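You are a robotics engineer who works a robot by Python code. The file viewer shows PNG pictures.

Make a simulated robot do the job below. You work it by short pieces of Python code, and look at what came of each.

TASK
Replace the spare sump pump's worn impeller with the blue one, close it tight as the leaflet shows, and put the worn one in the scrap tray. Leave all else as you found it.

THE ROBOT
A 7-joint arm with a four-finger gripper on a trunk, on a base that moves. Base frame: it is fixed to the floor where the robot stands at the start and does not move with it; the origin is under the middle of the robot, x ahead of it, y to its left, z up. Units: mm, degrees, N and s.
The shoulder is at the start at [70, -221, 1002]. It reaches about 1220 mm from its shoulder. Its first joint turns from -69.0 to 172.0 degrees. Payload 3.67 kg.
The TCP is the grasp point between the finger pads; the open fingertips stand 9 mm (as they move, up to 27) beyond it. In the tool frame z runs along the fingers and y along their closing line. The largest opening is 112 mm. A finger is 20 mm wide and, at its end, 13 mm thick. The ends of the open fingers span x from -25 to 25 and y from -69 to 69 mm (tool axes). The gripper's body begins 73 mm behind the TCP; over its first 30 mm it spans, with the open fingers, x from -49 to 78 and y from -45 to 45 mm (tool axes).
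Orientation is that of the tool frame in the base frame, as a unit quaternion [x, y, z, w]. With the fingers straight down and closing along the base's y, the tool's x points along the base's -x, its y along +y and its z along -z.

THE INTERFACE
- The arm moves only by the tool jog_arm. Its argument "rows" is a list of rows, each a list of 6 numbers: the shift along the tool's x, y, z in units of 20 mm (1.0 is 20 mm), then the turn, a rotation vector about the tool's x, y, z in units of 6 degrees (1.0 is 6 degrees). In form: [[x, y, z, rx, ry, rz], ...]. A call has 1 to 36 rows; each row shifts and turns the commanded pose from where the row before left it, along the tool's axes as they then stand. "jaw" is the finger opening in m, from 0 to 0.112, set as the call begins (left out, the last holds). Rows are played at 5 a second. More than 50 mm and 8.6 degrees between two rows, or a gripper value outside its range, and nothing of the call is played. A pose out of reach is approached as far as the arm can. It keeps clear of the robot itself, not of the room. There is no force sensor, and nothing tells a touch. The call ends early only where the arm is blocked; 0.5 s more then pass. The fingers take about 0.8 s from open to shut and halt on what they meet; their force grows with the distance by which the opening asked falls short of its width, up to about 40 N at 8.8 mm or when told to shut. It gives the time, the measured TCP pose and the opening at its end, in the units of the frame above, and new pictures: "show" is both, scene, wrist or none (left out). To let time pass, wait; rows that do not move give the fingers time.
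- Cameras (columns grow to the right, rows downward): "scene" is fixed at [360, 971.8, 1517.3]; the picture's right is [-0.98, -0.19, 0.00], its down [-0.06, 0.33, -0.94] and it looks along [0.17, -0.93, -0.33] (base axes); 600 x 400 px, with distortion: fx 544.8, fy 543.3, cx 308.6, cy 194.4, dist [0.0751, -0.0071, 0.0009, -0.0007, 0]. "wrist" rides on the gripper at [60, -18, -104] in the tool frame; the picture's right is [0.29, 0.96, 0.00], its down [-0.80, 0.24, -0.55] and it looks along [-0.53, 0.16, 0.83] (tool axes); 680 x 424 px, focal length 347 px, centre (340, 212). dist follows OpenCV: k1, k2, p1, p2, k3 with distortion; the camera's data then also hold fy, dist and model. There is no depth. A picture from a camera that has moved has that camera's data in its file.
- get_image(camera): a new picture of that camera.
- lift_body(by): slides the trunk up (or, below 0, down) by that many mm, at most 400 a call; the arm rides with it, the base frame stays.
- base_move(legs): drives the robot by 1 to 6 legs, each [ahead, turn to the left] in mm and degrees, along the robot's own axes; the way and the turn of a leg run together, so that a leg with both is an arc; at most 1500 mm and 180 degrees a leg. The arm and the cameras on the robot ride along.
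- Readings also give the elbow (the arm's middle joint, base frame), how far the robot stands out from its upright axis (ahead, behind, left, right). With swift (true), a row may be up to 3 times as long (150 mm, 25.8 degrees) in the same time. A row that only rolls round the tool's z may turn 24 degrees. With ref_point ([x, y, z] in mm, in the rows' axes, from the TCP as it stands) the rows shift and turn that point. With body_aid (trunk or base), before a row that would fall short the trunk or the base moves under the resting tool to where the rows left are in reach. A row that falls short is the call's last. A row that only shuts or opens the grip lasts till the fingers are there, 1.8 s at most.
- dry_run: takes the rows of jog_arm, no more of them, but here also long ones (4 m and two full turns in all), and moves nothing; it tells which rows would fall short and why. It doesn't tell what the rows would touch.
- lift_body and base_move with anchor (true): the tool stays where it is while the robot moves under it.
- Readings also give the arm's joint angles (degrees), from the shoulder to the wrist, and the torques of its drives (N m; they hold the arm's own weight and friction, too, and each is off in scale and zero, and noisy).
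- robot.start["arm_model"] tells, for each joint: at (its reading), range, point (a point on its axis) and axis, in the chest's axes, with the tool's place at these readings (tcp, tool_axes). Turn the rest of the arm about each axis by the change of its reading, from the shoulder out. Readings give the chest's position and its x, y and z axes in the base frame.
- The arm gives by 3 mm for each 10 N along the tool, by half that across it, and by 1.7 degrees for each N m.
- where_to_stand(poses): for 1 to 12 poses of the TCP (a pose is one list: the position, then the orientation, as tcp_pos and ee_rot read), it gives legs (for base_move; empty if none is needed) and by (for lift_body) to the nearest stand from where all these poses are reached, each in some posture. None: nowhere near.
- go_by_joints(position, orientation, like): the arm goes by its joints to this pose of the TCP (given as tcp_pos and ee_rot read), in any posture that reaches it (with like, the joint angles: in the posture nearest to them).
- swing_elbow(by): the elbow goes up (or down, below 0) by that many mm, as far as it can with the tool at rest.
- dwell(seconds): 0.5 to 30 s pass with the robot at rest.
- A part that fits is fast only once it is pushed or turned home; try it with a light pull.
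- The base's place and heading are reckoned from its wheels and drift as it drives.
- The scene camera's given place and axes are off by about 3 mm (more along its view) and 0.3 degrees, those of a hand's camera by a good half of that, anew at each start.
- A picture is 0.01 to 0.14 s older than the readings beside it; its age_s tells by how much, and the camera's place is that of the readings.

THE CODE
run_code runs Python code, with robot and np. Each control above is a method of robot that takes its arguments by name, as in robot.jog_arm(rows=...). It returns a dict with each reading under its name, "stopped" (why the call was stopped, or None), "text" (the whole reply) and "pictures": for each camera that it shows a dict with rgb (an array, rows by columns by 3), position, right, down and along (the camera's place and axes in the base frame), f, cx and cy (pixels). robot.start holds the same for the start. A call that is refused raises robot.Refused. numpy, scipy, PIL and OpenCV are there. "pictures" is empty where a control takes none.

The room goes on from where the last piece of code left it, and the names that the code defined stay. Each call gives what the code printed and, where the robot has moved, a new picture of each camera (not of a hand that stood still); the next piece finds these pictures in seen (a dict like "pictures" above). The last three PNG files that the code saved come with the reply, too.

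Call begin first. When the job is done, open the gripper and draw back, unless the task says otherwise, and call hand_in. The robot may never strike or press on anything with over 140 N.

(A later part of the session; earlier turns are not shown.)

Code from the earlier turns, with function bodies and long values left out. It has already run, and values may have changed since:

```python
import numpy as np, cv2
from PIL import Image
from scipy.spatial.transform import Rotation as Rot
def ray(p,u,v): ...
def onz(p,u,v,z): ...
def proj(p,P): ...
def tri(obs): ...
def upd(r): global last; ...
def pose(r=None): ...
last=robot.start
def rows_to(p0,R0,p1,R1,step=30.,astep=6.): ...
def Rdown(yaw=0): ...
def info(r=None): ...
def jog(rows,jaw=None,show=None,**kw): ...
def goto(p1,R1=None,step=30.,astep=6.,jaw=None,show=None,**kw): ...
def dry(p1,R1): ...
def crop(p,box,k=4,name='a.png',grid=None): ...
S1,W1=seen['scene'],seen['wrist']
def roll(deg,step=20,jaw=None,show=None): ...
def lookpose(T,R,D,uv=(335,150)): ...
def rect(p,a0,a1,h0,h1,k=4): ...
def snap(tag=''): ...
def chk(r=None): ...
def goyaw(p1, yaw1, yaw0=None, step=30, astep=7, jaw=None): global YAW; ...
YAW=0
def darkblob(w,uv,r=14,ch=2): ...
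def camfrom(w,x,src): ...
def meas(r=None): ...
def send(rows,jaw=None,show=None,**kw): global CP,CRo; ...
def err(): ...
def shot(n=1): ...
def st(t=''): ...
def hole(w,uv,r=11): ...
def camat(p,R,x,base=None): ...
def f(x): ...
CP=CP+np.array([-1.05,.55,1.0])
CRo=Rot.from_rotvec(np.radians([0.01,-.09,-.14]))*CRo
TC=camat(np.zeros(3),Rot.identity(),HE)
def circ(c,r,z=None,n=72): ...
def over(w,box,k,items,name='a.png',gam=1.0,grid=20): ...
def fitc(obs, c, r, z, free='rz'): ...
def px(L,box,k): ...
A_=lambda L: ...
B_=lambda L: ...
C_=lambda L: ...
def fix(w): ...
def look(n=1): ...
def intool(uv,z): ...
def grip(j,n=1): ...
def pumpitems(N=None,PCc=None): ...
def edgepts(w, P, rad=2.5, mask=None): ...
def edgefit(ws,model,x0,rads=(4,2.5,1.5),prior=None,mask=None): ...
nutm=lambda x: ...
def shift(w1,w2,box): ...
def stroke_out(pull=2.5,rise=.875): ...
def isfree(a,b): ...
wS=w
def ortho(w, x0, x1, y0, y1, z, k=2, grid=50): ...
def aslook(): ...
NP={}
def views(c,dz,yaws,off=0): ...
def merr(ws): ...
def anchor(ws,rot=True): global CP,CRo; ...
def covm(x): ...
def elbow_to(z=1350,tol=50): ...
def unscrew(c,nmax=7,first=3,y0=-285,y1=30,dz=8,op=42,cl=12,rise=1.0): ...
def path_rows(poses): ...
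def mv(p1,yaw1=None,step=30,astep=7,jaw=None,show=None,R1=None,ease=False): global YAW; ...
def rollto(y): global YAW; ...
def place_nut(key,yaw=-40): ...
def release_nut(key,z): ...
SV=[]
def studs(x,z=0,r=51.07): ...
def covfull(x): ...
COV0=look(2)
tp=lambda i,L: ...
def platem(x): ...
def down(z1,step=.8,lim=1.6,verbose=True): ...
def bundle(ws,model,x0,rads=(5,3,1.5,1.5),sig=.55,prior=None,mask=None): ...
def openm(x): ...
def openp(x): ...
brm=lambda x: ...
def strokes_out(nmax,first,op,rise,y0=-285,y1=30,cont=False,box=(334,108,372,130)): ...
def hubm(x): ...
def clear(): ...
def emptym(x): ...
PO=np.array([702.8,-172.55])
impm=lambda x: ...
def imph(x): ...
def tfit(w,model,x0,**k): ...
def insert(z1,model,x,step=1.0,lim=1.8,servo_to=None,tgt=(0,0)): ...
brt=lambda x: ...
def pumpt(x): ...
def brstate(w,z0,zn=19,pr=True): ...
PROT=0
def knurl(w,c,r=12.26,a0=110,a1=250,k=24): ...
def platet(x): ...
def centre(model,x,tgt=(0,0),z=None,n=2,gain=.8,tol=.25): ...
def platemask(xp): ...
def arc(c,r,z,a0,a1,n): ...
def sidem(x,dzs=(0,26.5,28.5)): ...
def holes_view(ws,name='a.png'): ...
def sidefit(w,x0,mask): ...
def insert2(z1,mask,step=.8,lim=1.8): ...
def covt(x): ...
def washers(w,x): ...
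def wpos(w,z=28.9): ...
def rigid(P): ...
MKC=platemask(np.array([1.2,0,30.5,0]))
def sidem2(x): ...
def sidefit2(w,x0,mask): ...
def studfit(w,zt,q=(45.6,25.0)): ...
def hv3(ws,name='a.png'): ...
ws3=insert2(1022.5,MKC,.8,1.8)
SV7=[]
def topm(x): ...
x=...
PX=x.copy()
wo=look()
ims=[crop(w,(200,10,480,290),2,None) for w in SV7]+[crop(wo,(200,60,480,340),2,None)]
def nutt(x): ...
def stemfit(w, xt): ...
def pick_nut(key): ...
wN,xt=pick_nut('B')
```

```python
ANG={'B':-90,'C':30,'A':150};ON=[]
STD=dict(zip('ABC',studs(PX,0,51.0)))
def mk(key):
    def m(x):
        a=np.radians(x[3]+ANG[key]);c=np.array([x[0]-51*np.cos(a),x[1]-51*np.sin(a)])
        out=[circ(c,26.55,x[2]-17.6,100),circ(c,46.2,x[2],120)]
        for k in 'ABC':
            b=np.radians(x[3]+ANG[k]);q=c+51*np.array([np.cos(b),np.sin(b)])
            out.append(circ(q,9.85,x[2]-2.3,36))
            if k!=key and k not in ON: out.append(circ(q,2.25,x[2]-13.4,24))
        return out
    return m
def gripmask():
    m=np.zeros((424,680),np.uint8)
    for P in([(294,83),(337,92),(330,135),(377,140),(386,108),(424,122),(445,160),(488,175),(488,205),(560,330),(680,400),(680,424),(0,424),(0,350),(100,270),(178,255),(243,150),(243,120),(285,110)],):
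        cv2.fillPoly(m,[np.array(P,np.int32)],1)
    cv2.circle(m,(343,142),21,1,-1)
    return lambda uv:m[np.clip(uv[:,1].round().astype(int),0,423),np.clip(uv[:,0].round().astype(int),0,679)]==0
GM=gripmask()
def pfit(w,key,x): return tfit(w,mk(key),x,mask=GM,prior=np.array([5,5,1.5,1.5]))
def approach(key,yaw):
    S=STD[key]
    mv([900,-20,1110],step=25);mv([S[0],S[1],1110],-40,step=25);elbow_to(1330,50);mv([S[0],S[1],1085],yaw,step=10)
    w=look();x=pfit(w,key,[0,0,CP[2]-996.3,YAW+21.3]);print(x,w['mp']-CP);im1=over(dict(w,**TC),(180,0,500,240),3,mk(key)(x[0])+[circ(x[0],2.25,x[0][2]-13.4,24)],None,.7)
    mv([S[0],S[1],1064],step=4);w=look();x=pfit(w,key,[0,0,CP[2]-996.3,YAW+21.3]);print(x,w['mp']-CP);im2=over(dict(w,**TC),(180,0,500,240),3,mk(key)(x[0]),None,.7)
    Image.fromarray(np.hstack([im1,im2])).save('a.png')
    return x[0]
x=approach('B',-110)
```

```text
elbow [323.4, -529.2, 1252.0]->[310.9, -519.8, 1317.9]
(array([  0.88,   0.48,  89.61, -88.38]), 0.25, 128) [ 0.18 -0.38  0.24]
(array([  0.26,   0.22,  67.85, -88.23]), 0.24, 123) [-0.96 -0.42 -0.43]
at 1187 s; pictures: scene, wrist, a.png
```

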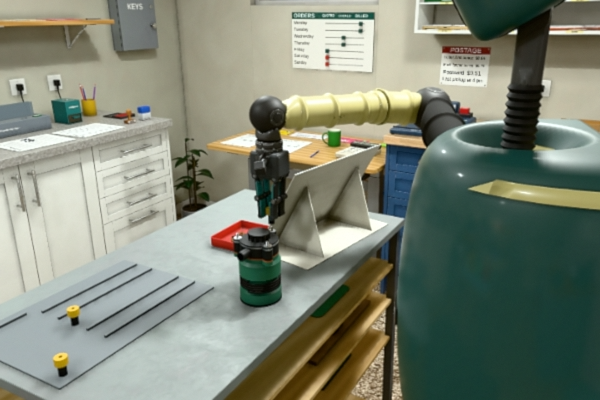

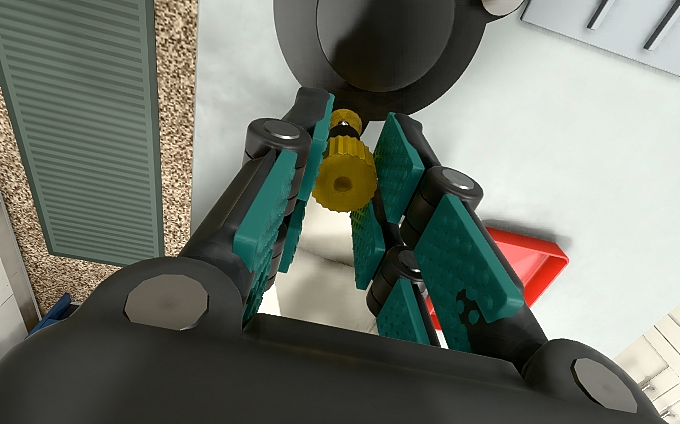

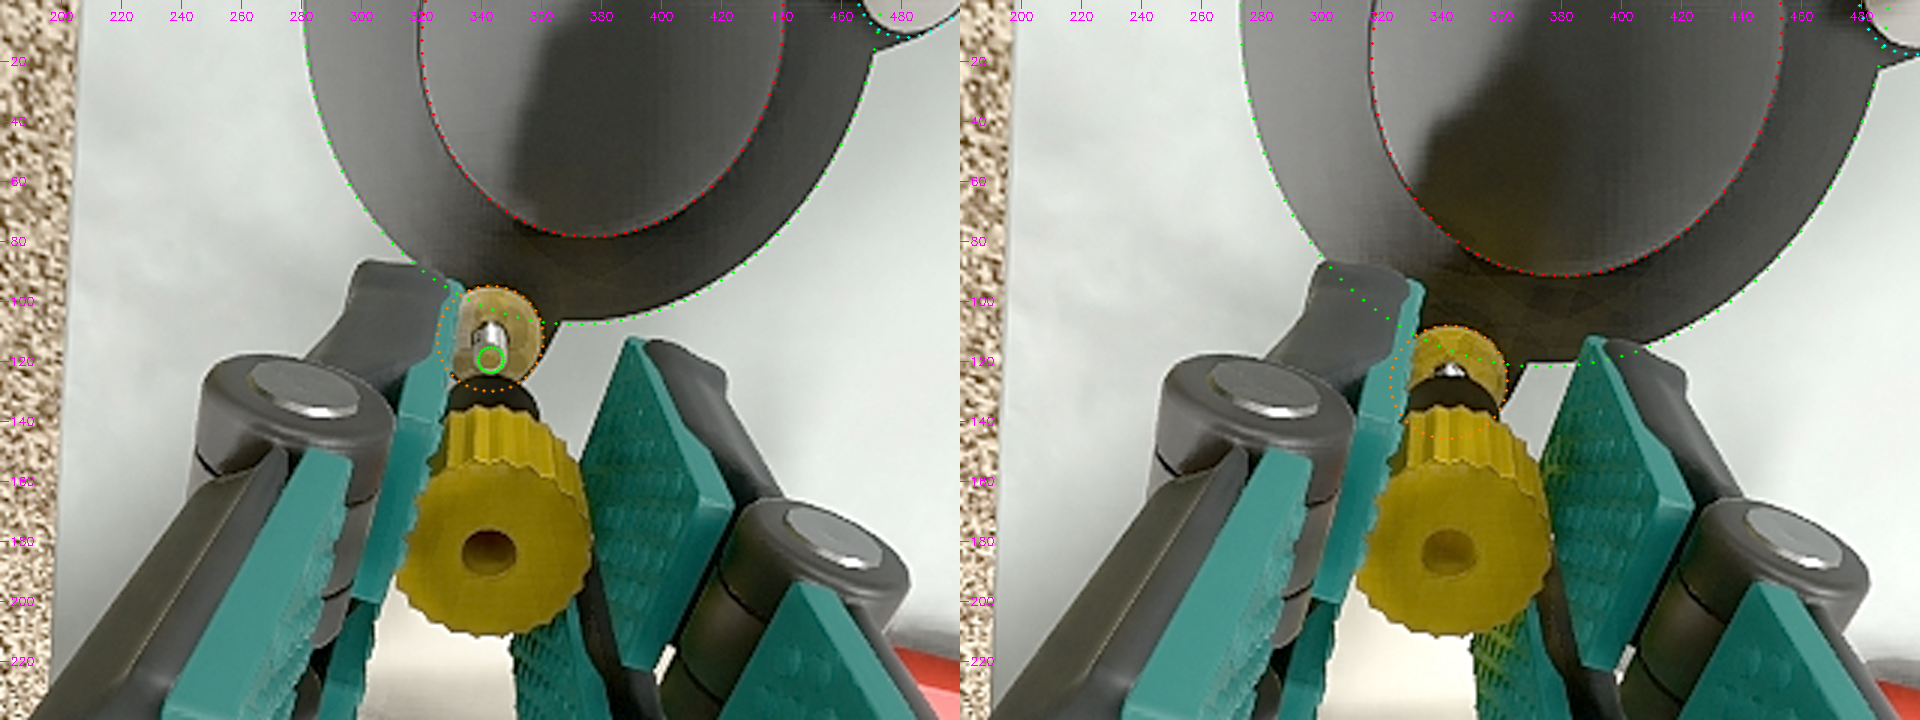

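```python
def insertN(key,x,z1=1043,step=.8,lim=2.0,servo_to=1059.5,tgt=(0.1,0)):
    ws=[];offs=[x[2]-CP[2]];x=np.array(x,float)
    while CP[2]>z1+.11:
        t=np.array([CP[0],CP[1],max(z1,CP[2]-step)])
        if CP[2]>servo_to:
            dxy=CRo.apply([x[0]-tgt[0],x[1]-tgt[1],0])[:2]*.4
            if np.linalg.norm(dxy)>.15:t[:2]+=dxy
        x[2]+=(t[2]-CP[2])*.7
        mv(t,show='wrist');w=aslook();x=pfit(w,key,x)[0];ws.append(w)
        lag=x[2]-CP[2]-np.median(offs)
        print(round(CP[2],1),x[:3].round(1),'lag',round(lag,1),'m',round(w['mp'][2]-CP[2],1),end=' | ')
        if lag<1:offs.append(x[2]-CP[2])
        if lag>lim: print('\nHELD at',w['mp'][2],'cover z_t',x[2]);break
    return ws,x
ws,x=insertN('B',x)
crop(ws[-1],(280,90,410,230),6,'a.png');
```

```text
1063.2 [ 0.5  0.9 67.4] lag 0.3 m 0.4 | 1062.4 [ 1.   0.5 65.9] lag -0.5 m 0.2 | 1061.6 [-0.1  0.2 65.3] lag -0.2 m -0.3 | 1060.8 [-0.2  0.7 64.8] lag 0.2 m -0.0 | 1060.0 [ 0.2  0.3 64. ] lag 0.1 m 0.4 | 1059.2 [ 0.   0.4 63.8] lag 0.7 m 1.2 | 1058.4 [-0.3  0.5 62.3] lag -0.1 m -0.6 | 1057.6 [ 0.1  0.1 61.5] lag 0.0 m 0.3 | 1056.8 [-0.3  0.2 60.8] lag 0.0 m -0.4 | 1056.0 [-0.  -0.  59.8] lag -0.2 m -0.5 | 1055.2 [-0.5  0.2 59.1] lag -0.0 m -0.2 | 1054.4 [-0.6  0.1 59. ] lag 0.7 m 0.3 | 1053.6 [-0.8  0.3 59. ] lag 1.4 m 1.0 | 1052.8 [-0.7  0.2 58.9] lag 2.2 m 1.8 | 
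HELD at 1054.623586283233 cover z_t 58.90065328605077
at 1194 s; pictures: scene, wrist, a.png
```

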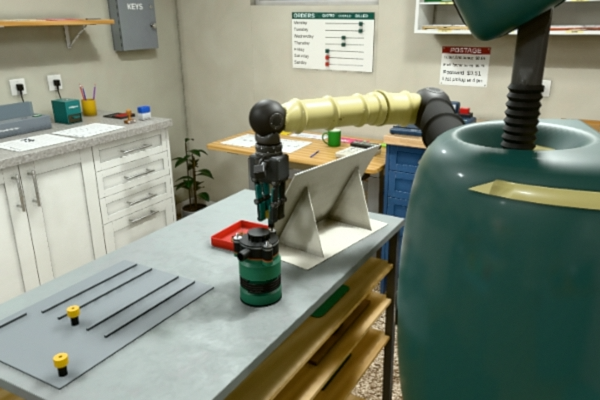

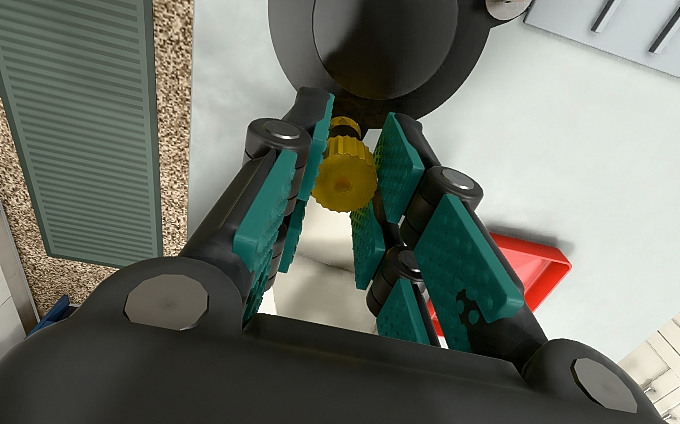

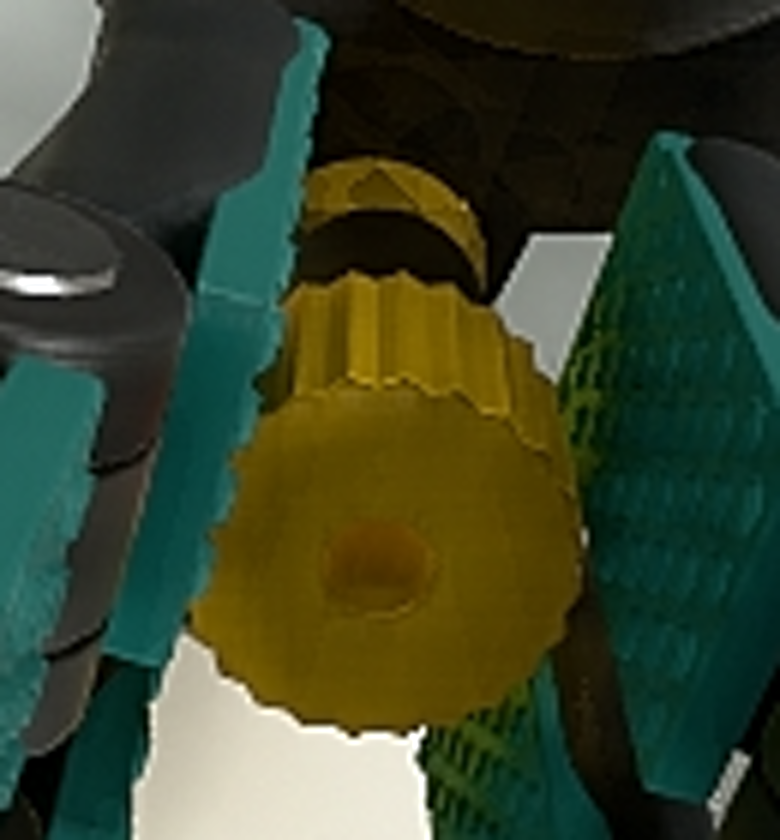

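```python
def nst(key,x,w=None,zn=7.4):
    w=w or look();x=pfit(w,key,[x[0],x[1],w['mp'][2]-996.3,YAW+21.3+PROT])[0]
    n_=tfit(w,lambda y:nutt([0,y[0],y[1]]),[0,zn])[0]
    print('yaw',round(YAW),'cmd',round(CP[2],1),'mz',round(w['mp'][2],1),'err',(w['mp']-CP).round(1),'stud',x[:3].round(1),'rot',round(x[3]-YAW-21,1),'nut',n_.round(1),'top',round(w['mp'][2]-n_[1],1),'w',w['w'],'T7',last['joint torques'][6])
    return w,x,n_
PROT=.3
mv(CP+np.r_[CRo.apply([-.6,.1,0])[:2],.6]);w,x,n_=nst('B',x)
for i in range(4):
    mv(CP+[0,0,-.8],YAW+15,astep=5);w,x,n_=nst('B',x)
    if w['mp'][2]-CP[2]>2:break
```

```text
yaw -110 cmd 1053.4 mz 1053.5 err [-0.3 -0.7  0.1] stud [ 0.5 -0.5 57. ] rot 0.5 nut [0.3 7.2] top 1046.3 w 22.8 T7 -0.07
yaw -95 cmd 1052.6 mz 1052.7 err [-0.6 -0.   0.1] stud [ 1.1 -0.8 55.5] rot 0.7 nut [-0.3  7.2] top 1045.5 w 22.8 T7 0.09
yaw -80 cmd 1051.8 mz 1051.2 err [-0.4 -0.6 -0.6] stud [ 1.2 -0.1 55.1] rot -0.0 nut [0. 7.] top 1044.2 w 22.8 T7 0.03
yaw -65 cmd 1051.0 mz 1051.3 err [-0.5  0.1  0.3] stud [ 1.  -0.5 53.7] rot -0.1 nut [-0.  7.] top 1044.3 w 22.8 T7 0.08
yaw -50 cmd 1050.2 mz 1050.9 err [ 0.3 -0.3  0.7] stud [ 1.2 -0.3 53.3] rot -0.0 nut [0. 7.] top 1043.9 w 22.8 T7 0.05
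at 1201 s; pictures: scene, wrist
```

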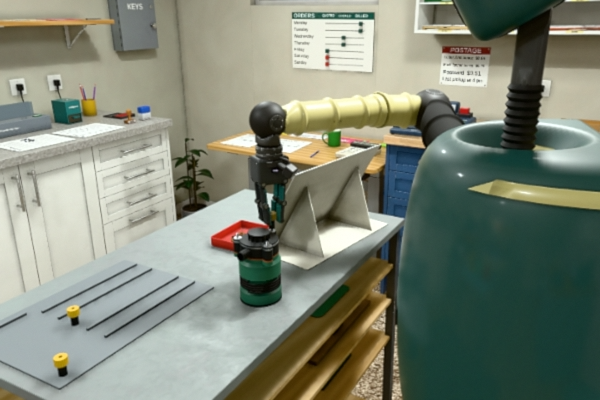

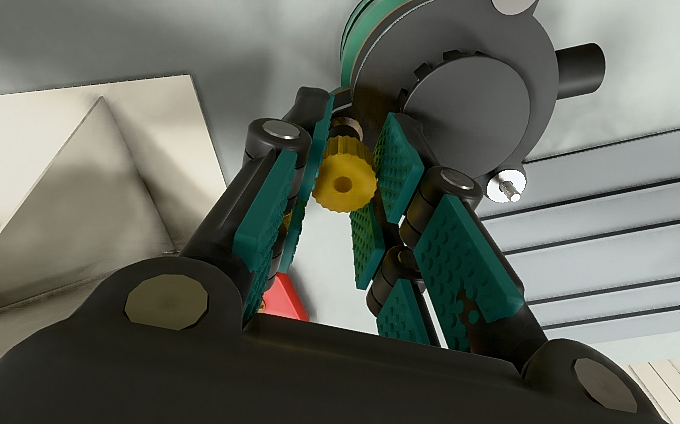

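```python
mv(CP+np.r_[CRo.apply([.6,-.2,0])[:2],0])
while YAW<27:
    dz=-.8 if w['mp'][2]-CP[2]<1.2 else 0
    mv(CP+[0,0,dz],min(28,YAW+13),astep=5);w,x,n_=nst('B',x)
crop(w,(280,90,410,230),6,'a.png');
```

```text
yaw -37 cmd 1049.4 mz 1048.7 err [ 0.3 -0.5 -0.7] stud [ 1.5 -0.5 51.3] rot 0.7 nut [0. 7.] top 1041.7 w 22.5 T7 -0.05
yaw -24 cmd 1048.6 mz 1046.3 err [ 0.7 -0.6 -2.3] stud [ 1.7 -1.  49.2] rot 0.7 nut [0. 7.] top 1039.3 w 22.5 T7 -0.12
yaw -11 cmd 1047.8 mz 1047.2 err [-0.5 -0.6 -0.6] stud [ 0.8 -1.1 48.8] rot -0.4 nut [-0.4  5.5] top 1041.7 w 21.5 T7 -0.37
yaw 2 cmd 1047.0 mz 1047.0 err [ 1.5 -0.8 -0. ] stud [-0.4  0.1 52.1] rot 0.2 nut [-0.3  5.5] top 1041.5 w 22.3 T7 -0.81
yaw 15 cmd 1046.2 mz 1047.0 err [2.7 1.  0.8] stud [-0.5  0.3 51.8] rot 1.4 nut [-0.2  5.6] top 1041.5 w 22.3 T7 -0.51
yaw 28 cmd 1045.4 mz 1048.2 err [2.7 2.5 2.8] stud [ 1.2 -0.1 51.9] rot 1.2 nut [-0.3  5.8] top 1042.4 w 22.3 T7 -0.58
at 1209 s; pictures: scene, wrist, a.png
```

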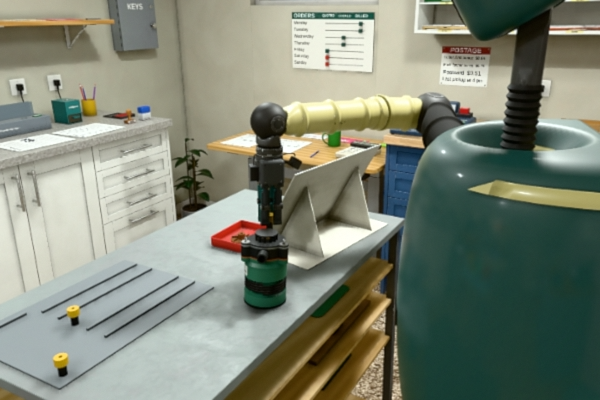

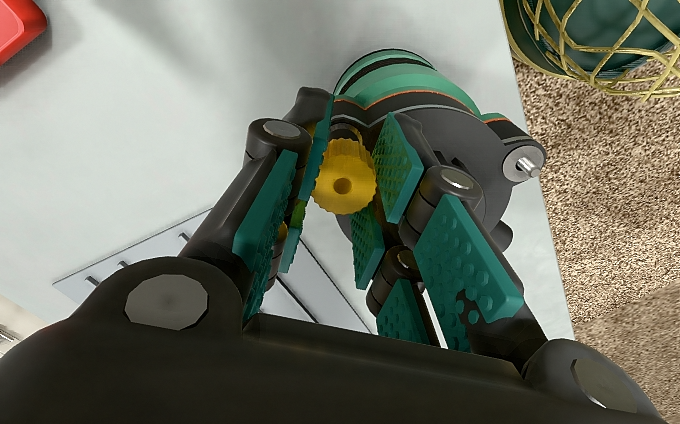

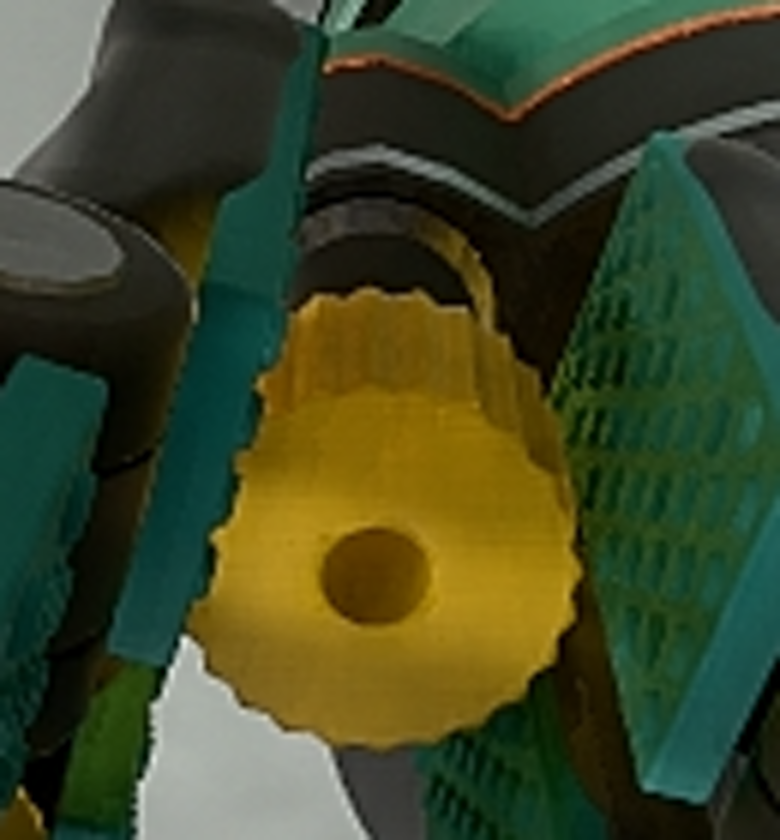

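```python
wX=w
c_=onz(w,521,165,998.6);print('washer C now',c_,'was',STD['C'],'B',STD['B'],w['mp'])
d0=STD['C'][:2]-STD['B'][:2];d1=c_[:2]-w['mp'][:2];print(np.linalg.norm(d1),np.degrees(np.arctan2(d1[1],d1[0])-np.arctan2(d0[1],d0[0])))
rot=-np.degrees(np.arctan2(d1[1],d1[0])-np.arctan2(d0[1],d0[0]))
x=pfit(w,'B',[0,0,51.5,YAW+21.3+rot]);print(x,x[0][3]-YAW-21.3)
over(dict(w,**TC),(280,30,580,270),5,mk('B')(x[0]),'a.png',.7)
Sn=robot.get_image(camera='scene')['pictures']['scene']
Image.fromarray(np.hstack([crop(S_,(215,190,310,320),8,None) for S_ in(S1,Sn)])).save('b.png')
print(last['joint torques'])
```

```text
washer C now [ 637.34 -143.29  998.6 ] was [ 671.36 -132.47    0.  ] B [ 684.66 -219.8     0.  ] [ 687.7  -217.58 1048.18]
89.74861680597427 25.472092340135866
(array([ 2.22, -0.34, 49.14, 23.15]), 0.36, 70) -26.146336347255886
[14.63, -36.65, 8.72, -0.67, -0.42, 5.72, -0.58]
at 1209 s; pictures: a.png, b.png
```

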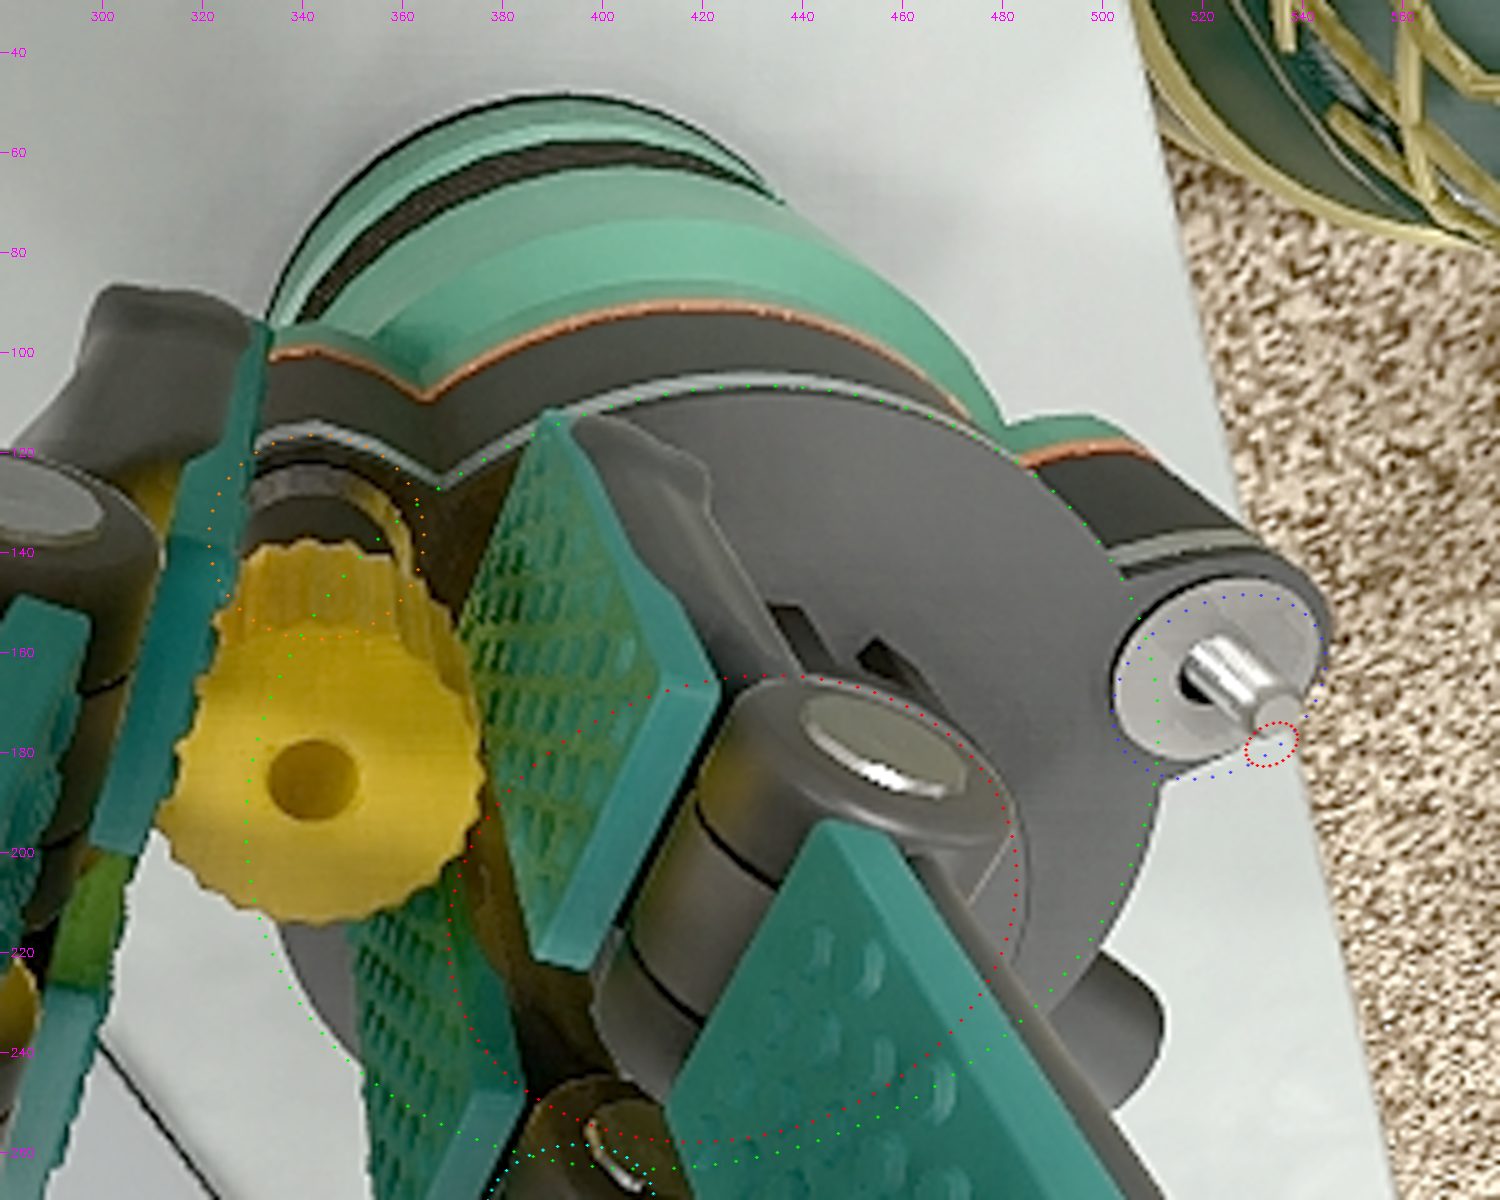

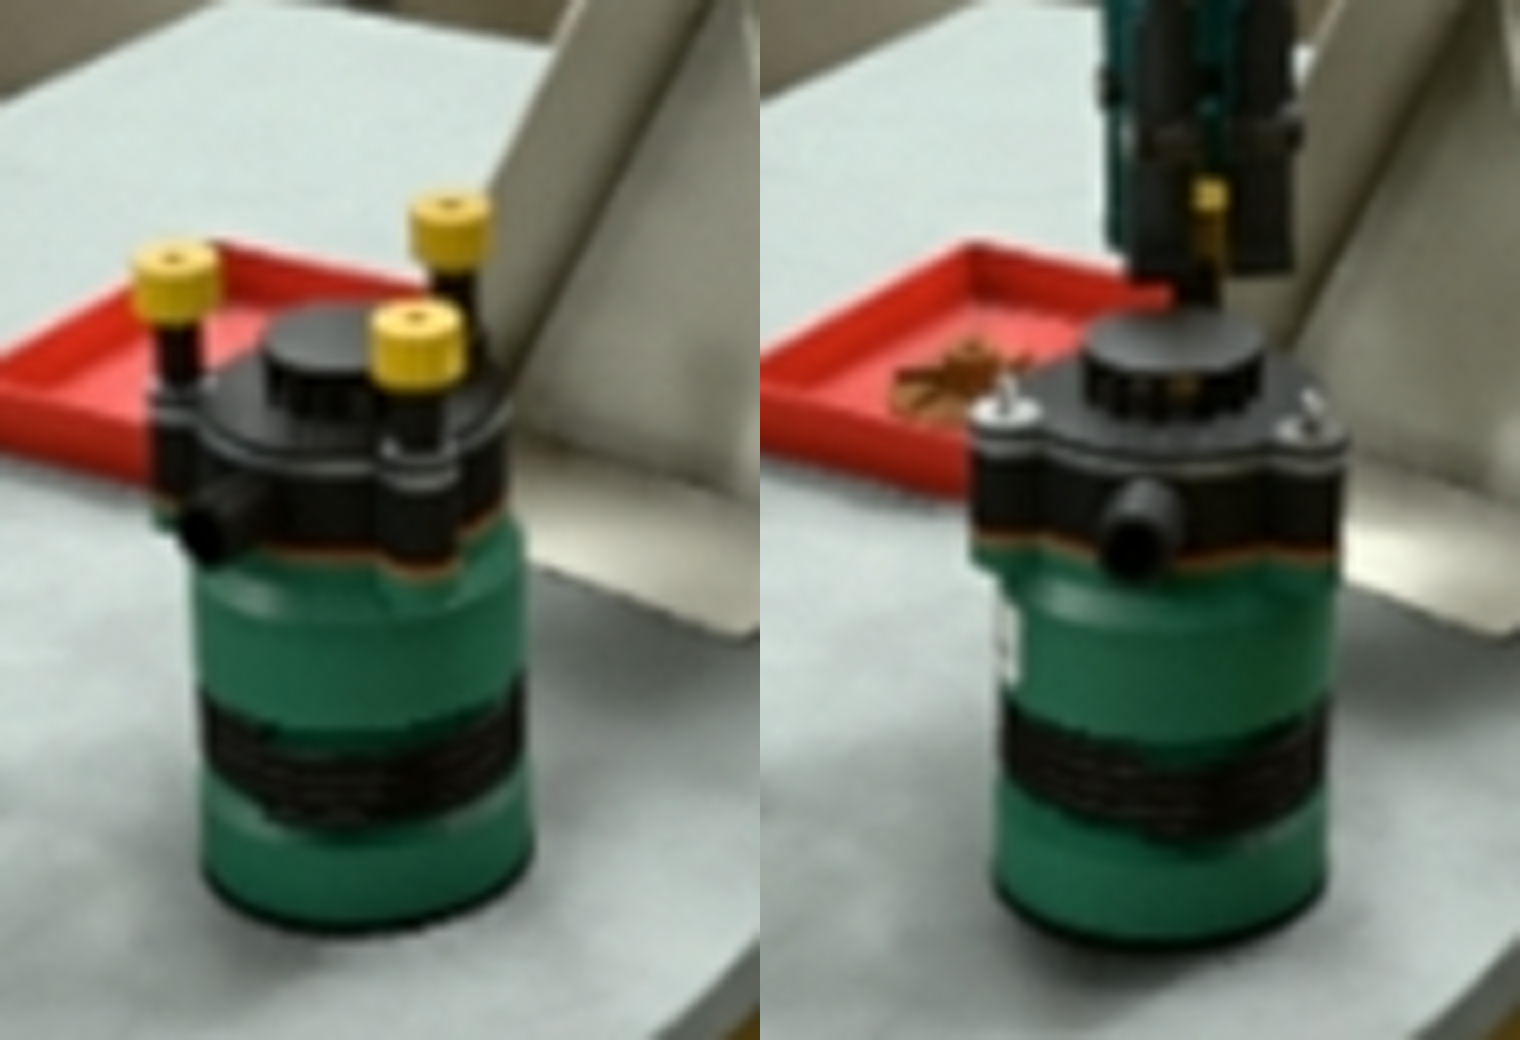

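```python
def prot(w,key='C',guess=None):
    # pump turn (deg, ccw +) from washer C seen against the held stud B
    c0=w['mp'][:2]+Rot.from_euler('z',guess,degrees=True).apply(np.r_[STD['C'][:2]-STD['B'][:2],0])[:2]
    c=edgefit([w],lambda y:[circ(y,9.85,998.6,48),circ(y,2.25,1009.7,24)],c0,rads=(6,3,1.5))[0]
    d0=STD['C'][:2]-STD['B'][:2];d1=c-w['mp'][:2]
    return round(np.degrees(np.arctan2(d1[1],d1[0])-np.arctan2(d0[1],d0[0])),1),round(np.linalg.norm(d1),1)
mv(CP+[2.2,2.0,2.0],YAW-1.2);w=look();st();print(last['joint torques'],prot(w,guess=25.5),knurl(w,[0,0,5.8],12.15))
ws=[w]
for i in range(3):
    mv(CP,YAW-4,astep=2);w=look();ws.append(w);st();print(last['joint torques'],prot(w,guess=prot(ws[-2],guess=25)[0]),knurl(w,[0,0,5.8],12.15))
Image.fromarray(np.hstack([crop(w_,(300,90,400,220),4,None) for w_ in ws])).save('a.png')
```

```text
t 1209.7 cmd [ 687.1  -218.03 1047.41] yaw 26.8 err [2.25 2.13 0.13] [ 0.95 -0.68 -0.65] w 22.3 J [148.9, 82.2, 39.4, 129.2, 100.5, 90.8, -161.6]
[17.23, -39.13, 10.17, -2.45, -0.49, 4.59, -0.4] (np.float64(25.8), np.float64(89.4)) (np.float64(-3.4), np.float64(0.162))
 t 1210.9 cmd [ 687.1  -218.03 1047.41] yaw 22.8 err [1.54 1.72 0.2 ] [ 0.32 -0.36 -0.41] w 22.3 J [148.9, 81.7, 39.2, 129.2, 100.5, 91.0, -157.6]
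[18.73, -38.35, 11.36, 0.25, 0.07, 3.42, -0.25] (np.float64(25.7), np.float64(89.2)) (np.float64(-3.6), np.float64(0.151))
 t 1212.3 cmd [ 687.1  -218.03 1047.41] yaw 18.8 err [2.05 1.37 0.01] [-0.28 -0.07 -0.5 ] w 22.3 J [148.9, 81.2, 39.0, 129.2, 100.4, 91.2, -153.2]
[17.52, -37.24, 10.87, -0.65, 0.51, 2.62, -0.28] (np.float64(22.5), np.float64(88.5)) (np.float64(-3.6), np.float64(0.146))
 t 1213.5 cmd [ 687.1  -218.03 1047.41] yaw 14.8 err [ 1.71  0.8  -0.19] [-0.53  0.03 -0.32] w 22.3 J [149.0, 81.1, 38.8, 129.1, 100.3, 91.4, -149.5]
[17.83, -37.42, 10.84, -0.03, 0.59, 1.76, -0.02] (np.float64(22.2), np.float64(90.8)) (np.float64(-3.5), np.float64(0.135))
at 1214 s; pictures: scene, wrist, a.png
```

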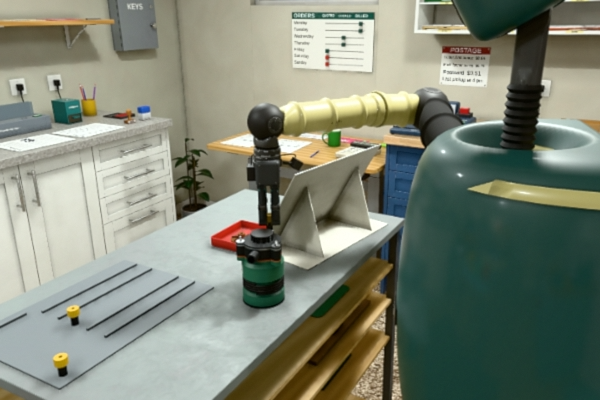

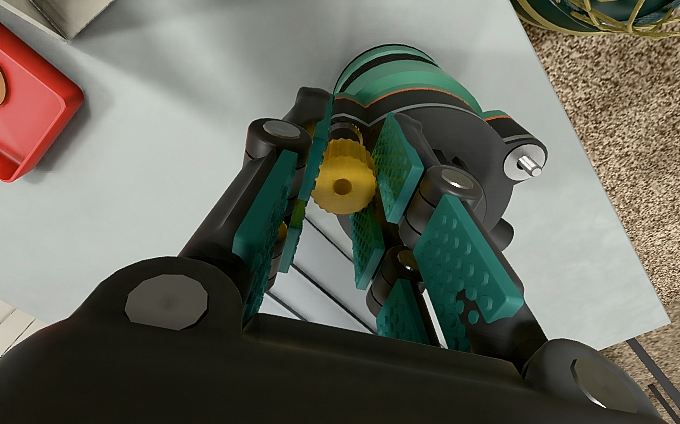

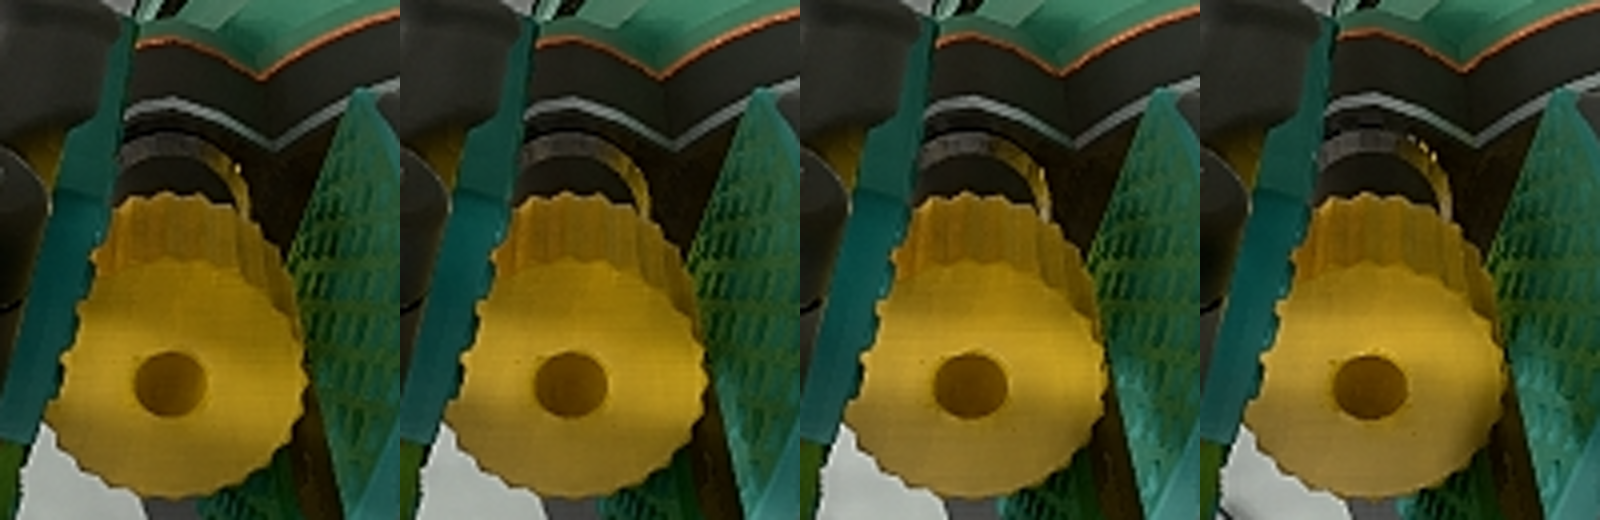

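```python
def wC(w,q):
    return tfit(w,lambda y:[circ(y,9.85,48.5,48),circ(y,2.25,37.4,24)],q,rads=(8,4,2,1.5))[0]
q=onz(TC,522,164,48.5)[:2]
def rep(w):
    global q
    q=wC(w,q);a=np.degrees(np.arctan2(q[1],q[0]))
    print('yaw',round(YAW,1),'pump turn',round(YAW+21.3+60-a,1),'dist',np.linalg.norm(q).round(1),'err',(w['mp']-CP).round(1),np.degrees((w['mR']*CRo.inv()).as_rotvec()).round(1),'T',last['joint torques'][4:],'knurl',knurl(w,[0,0,5.8],12.15)[0],'w',w['w'])
for w_ in ws:print(wC(w_,q),np.degrees(np.arctan2(*wC(w_,q)[::-1])))
rep(w)
for i in range(5):
    mv(CP,YAW-4,astep=2);w=look();ws.append(w);rep(w)
```

```text
[14.25 87.45] 80.74427471153432
[14.2  87.48] 80.77694443471196
[14.44 87.48] 80.62580109891167
[14.94 87.54] 80.3143938562923
yaw 14.8 pump turn 15.8 dist 88.8 err [ 1.7  0.8 -0.2] [-0.5  0.  -0.3] T [0.59, 1.76, -0.02] knurl -3.5 w 22.3
yaw 10.8 pump turn 13.8 dist 88.9 err [ 1.3 -1.  -0.5] [-0.5  0.   0.3] T [0.79, 1.69, 0.12] knurl -3.3 w 22.3
yaw 6.8 pump turn 9.7 dist 84.7 err [ 1.7 -0.9 -0.9] [-0.4  0.1  0.1] T [0.93, 1.53, -0.1] knurl -3.6 w 22.3
yaw 2.8 pump turn 6.8 dist 84.9 err [ 1.6 -0.8 -0.1] [-0.6  0.   0.2] T [1.21, 1.15, 0.14] knurl -3.4 w 21.8
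yaw -1.2 pump turn 1.7 dist 83.7 err [ 1.1 -0.8 -0.9] [-0.5  0.   0.2] T [0.25, 0.76, 0.01] knurl -3.6 w 22.3
yaw -5.2 pump turn -4.8 dist 85.6 err [ 1.1 -0.6 -1. ] [-0.4  0.1  0.3] T [1.08, 0.18, 0.14] knurl -3.6 w 22.3
at 1219 s; pictures: scene, wrist
```

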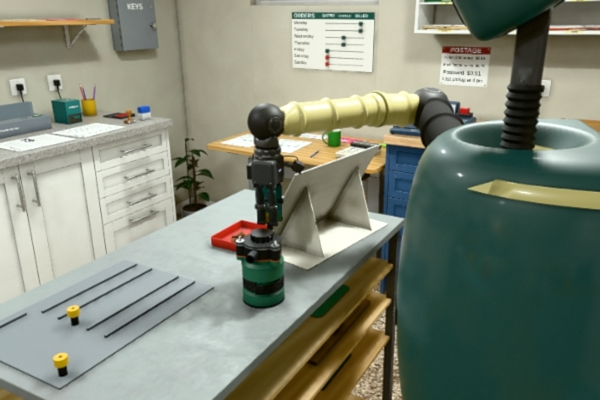

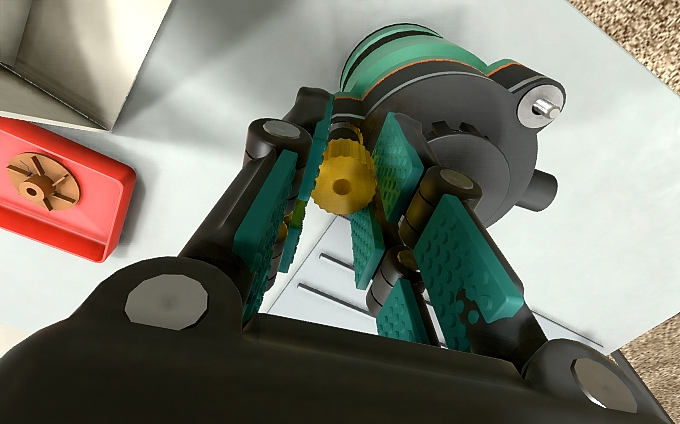

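```python
q=onz(TC,539.5,107,48.5)[:2];rep(w)
PROT=-(YAW+21.3+60-np.degrees(np.arctan2(q[1],q[0])));print(PROT)
mv(CP+[1.0,-.6,-.8])
def nst(key,x,w=None,zn=6.5,pr=True):
    w=w or look();x=pfit(w,key,[x[0],x[1],w['mp'][2]-996.3,YAW+21.3+PROT])[0]
    n_=tfit(w,lambda y:nutt([0,y[0],y[1]]),[0,zn])[0]
    if pr:print('yaw',round(YAW),'cmd',round(CP[2],1),'err',(w['mp']-CP).round(1),'stud',x[:3].round(1),'turn',round(-(x[3]-YAW-21.3),1),'nut',n_.round(1),'top',round(w['mp'][2]-n_[1],1),'w',w['w'],'T',last['joint torques'][4:])
    return w,x,n_
x=np.zeros(4)
w,x,n_=nst('B',x);ims=[over(dict(w,**TC),(180,0,580,260),2,mk('B')(x),None,.7)]
for i in range(5):
    mv(CP+[0,0,-.08],YAW-15,astep=4);w,x,n_=nst('B',x)
    if abs(last['joint torques'][6])>.4:break
ims.append(over(dict(w,**TC),(180,0,580,260),2,mk('B')(x),None,.7));Image.fromarray(np.hstack(ims)).save('a.png')
```

```text
yaw -5.2 pump turn 13.3 dist 88.8 err [ 1.1 -0.6 -1. ] [-0.4  0.1  0.3] T [1.08, 0.18, 0.14] knurl -3.6 w 22.3
-13.30594954360506
yaw -5 cmd 1046.6 err [ 0.3  0.2 -0.1] stud [ 0.2 -1.3 47.6] turn 14.3 nut [-0.5  4.9] top 1041.6 w 22.3 T [0.14, -0.25, 0.05]
yaw -20 cmd 1046.6 err [-0.1  0.2 -0.2] stud [ 0.2 -0.9 48. ] turn 13.8 nut [-0.1  5.1] top 1041.2 w 22.3 T [0.52, 0.5, 0.09]
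yaw -35 cmd 1046.6 err [ 0.5 -0.3  0.2] stud [-0.  -0.2 49.3] turn 14.0 nut [-0.3  4.9] top 1041.9 w 22.3 T [-0.02, 1.12, 0.08]
yaw -50 cmd 1046.6 err [-0.1 -0.4 -0. ] stud [ 0.1 -0.  49.8] turn 14.1 nut [-0.3  4.9] top 1041.7 w 22.3 T [0.27, 1.55, 0.0]
yaw -65 cmd 1046.6 err [ 0.4 -0.2  0.3] stud [ 0.2  0.  50.1] turn 13.8 nut [-0.4  4.9] top 1042.1 w 22.3 T [0.31, 0.09, 0.08]
yaw -80 cmd 1046.6 err [-0.3 -0.3  0.2] stud [-0.1  0.3 50.2] turn 14.0 nut [-0.2  5.1] top 1041.7 w 22.3 T [0.04, 1.14, -0.1]
at 1227 s; pictures: scene, wrist, a.png
```

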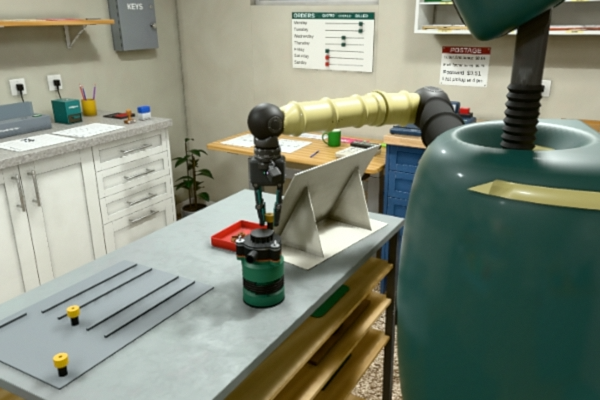

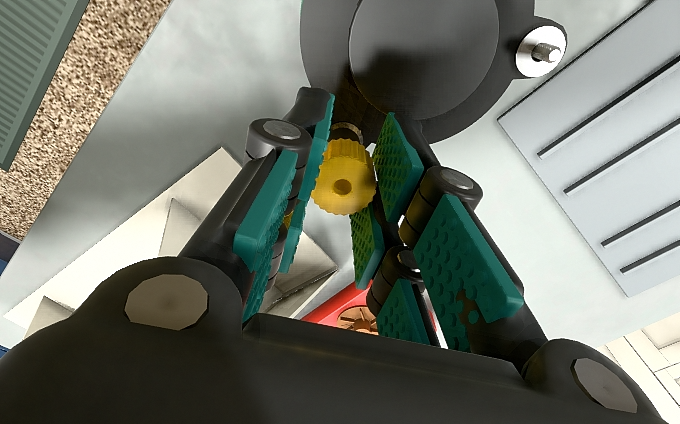

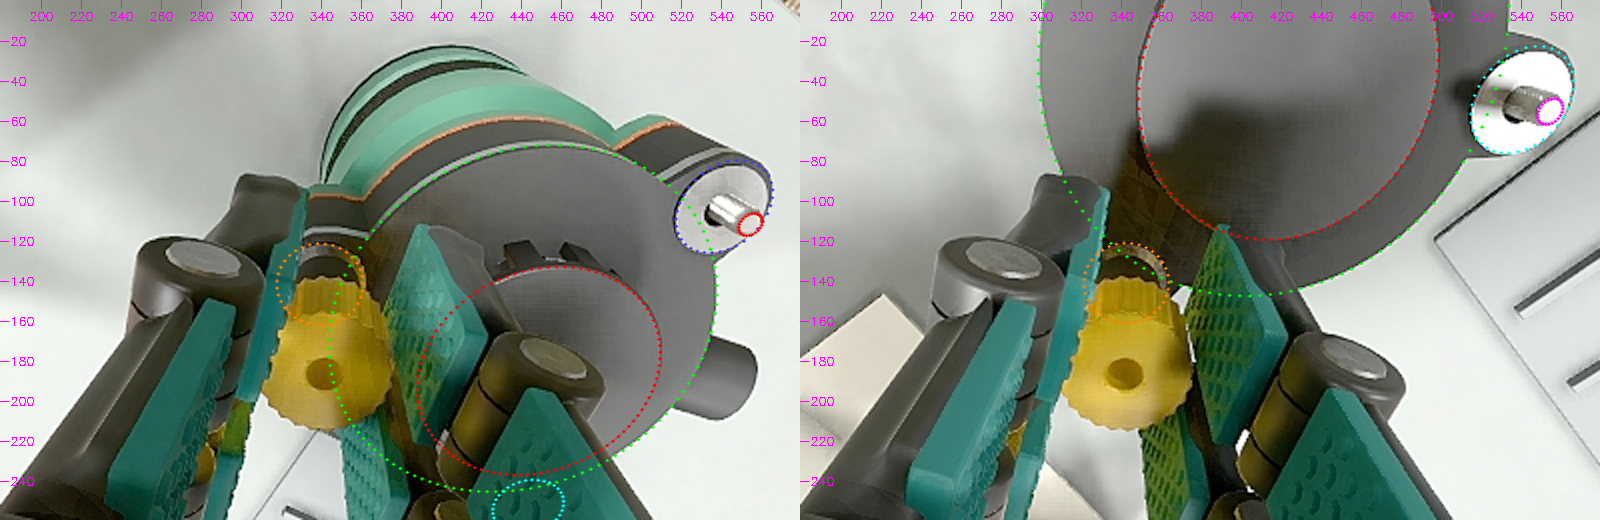

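```python
PROT=-14.0
z0=CP[2]-.6;y0=YAW
while YAW>-279:
    y=max(-280,YAW-25);mv([CP[0],CP[1],z0+(y-y0)/360*1.1],y,astep=5);w,x,n_=nst('B',x,zn=5)
    if abs(last['joint torques'][6])>.4:print('torque');break
a=w;z1=CP[2]
mv([CP[0],CP[1],z1+3.2]);b,x,n_=nst('B',x,zn=5);print('pull',b['mp'][2]-a['mp'][2],shift(a,b,(334,108,372,130)));mv([CP[0],CP[1],z1+.6])
```

```text
yaw -105 cmd 1046.0 err [0.4 0.3 0.4] stud [-0.3  0.1 50.7] turn 14.1 nut [-0.   5.6] top 1040.8 w 22.3 T [-0.12, 1.02, 0.06]
yaw -130 cmd 1045.8 err [0.7 0.1 0.7] stud [-0.3 -0.2 50.7] turn 13.3 nut [-0.2  5.3] top 1041.2 w 22.3 T [-0.21, 0.96, 0.07]
yaw -155 cmd 1045.8 err [-0.1 -0.5  0.5] stud [-0.4 -0.3 50.9] turn 13.9 nut [-0.1  5.2] top 1041.1 w 22.3 T [0.63, 1.33, 0.16]
yaw -180 cmd 1045.6 err [ 0.3 -0.8  0.9] stud [-0.2 -0.3 50.8] turn 14.0 nut [-0.   5.4] top 1041.1 w 22.3 T [0.48, 0.99, 0.06]
yaw -205 cmd 1045.6 err [ 0.2 -1.1  0.8] stud [-0.2 -0.1 50. ] turn 13.7 nut [-0.3  5.2] top 1041.2 w 22.3 T [0.43, 0.33, 0.02]
yaw -230 cmd 1045.6 err [-0.1 -0.9  0.8] stud [ 0.1  0.2 49.5] turn 13.6 nut [-0.   5.5] top 1041.0 w 22.3 T [0.69, 0.71, 0.04]
yaw -255 cmd 1045.4 err [-0.2 -1.3  0.7] stud [ 1.   0.5 48.7] turn 14.2 nut [-0.3  5.5] top 1040.6 w 22.3 T [0.48, -0.23, 0.0]
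yaw -280 cmd 1045.4 err [-0.2 -0.7  0.9] stud [ 2.3 -0.9 49.7] turn 14.0 nut [-0.2  5.1] top 1041.3 w 22.3 T [0.59, -0.11, 0.0]
yaw -280 cmd 1048.6 err [-0.2 -0.7 -2.2] stud [ 2.2 -1.  50.1] turn 14.0 nut [-0.1  5.1] top 1041.3 w 22.3 T [0.38, 1.11, 0.12]
pull 0.050224705958953564 (array([0., 0.]), 1.0)
at 1243 s; pictures: scene, wrist
```

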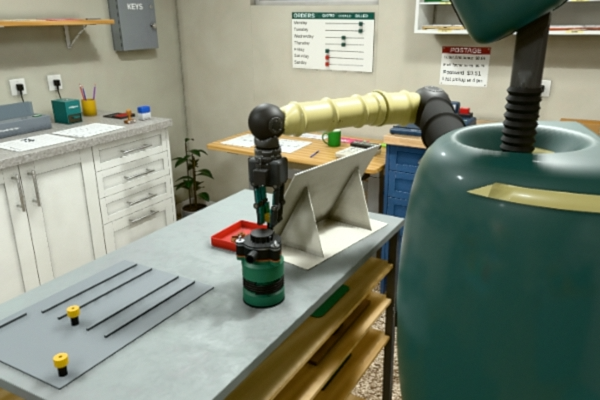

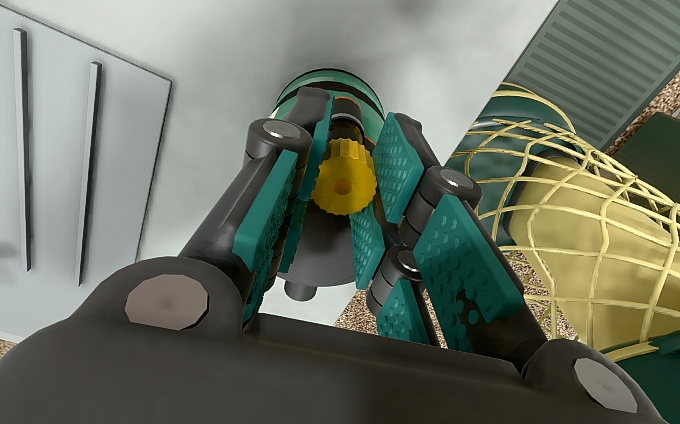

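```python
def recentre(guess,yaws=(-200,-86,28),dz=8):
    ws=[]
    for y in yaws: rollto(y);ws.append(look())
    P=bundle(ws,nutm,guess,rads=(4,2.5,1.5))[0];e_=merr(ws)[0]
    print('nut top',P,'mean err',e_)
    mv(P+[0,0,dz]-e_)
    return P
def stroke_in(key,y1=-280,seg=77,tlim=.2,pitch=1.0):
    z0=CP[2];y0=YAW;out=[]
    while YAW>y1+.1:
        y=max(y1,YAW-seg);mv([CP[0],CP[1],z0+(y-y0)/360*pitch],y,astep=7,show='wrist');w=aslook();t=last['joint torques'][6]
        out.append((round(y),(w['mp']-CP).round(1).tolist(),t))
        if t>.35:print('torque');break
    print(out);return w
Pn=np.array([687.2,-219.1,1041.])
for k in range(3):
    grip(42);Pn=recentre(Pn);grip(12);stroke_in('B');Pn[2]-=.85
grip(42);Pn=recentre(Pn);PN={'B':Pn.copy()}
```

```text
nut top [ 688.31 -218.43 1041.62] mean err [-0.13  0.17 -0.06]
[(-49, [0.2, -0.7, 0.1], 0.08), (-126, [0.4, 0.1, -0.2], -0.07), (-203, [0.4, -1.2, -0.9], -0.04), (-280, [-0.1, -0.9, -0.2], -0.01)]
nut top [ 688.14 -218.73 1040.16] mean err [-0.74 -0.14  0.38]
[(-49, [0.1, -1.1, 0.4], -0.04), (-126, [-1.1, -1.7, 0.3], -0.14), (-203, [-1.4, 0.1, 0.3], -0.03), (-280, [-0.6, 0.8, 0.6], 0.08)]
nut top [ 688.53 -218.64 1039.09] mean err [-0.02  0.29 -0.65]
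[(-49, [-0.2, 0.1, 0.6], -0.05), (-126, [-0.3, 0.3, -0.4], 0.01), (-203, [-0.6, -0.1, -0.5], 0.0), (-280, [0.0, 0.7, -0.3], 0.1)]
nut top [ 688.49 -218.3  1037.83] mean err [-0.17  0.21 -0.38]
at 1306 s; pictures: scene, wrist
```

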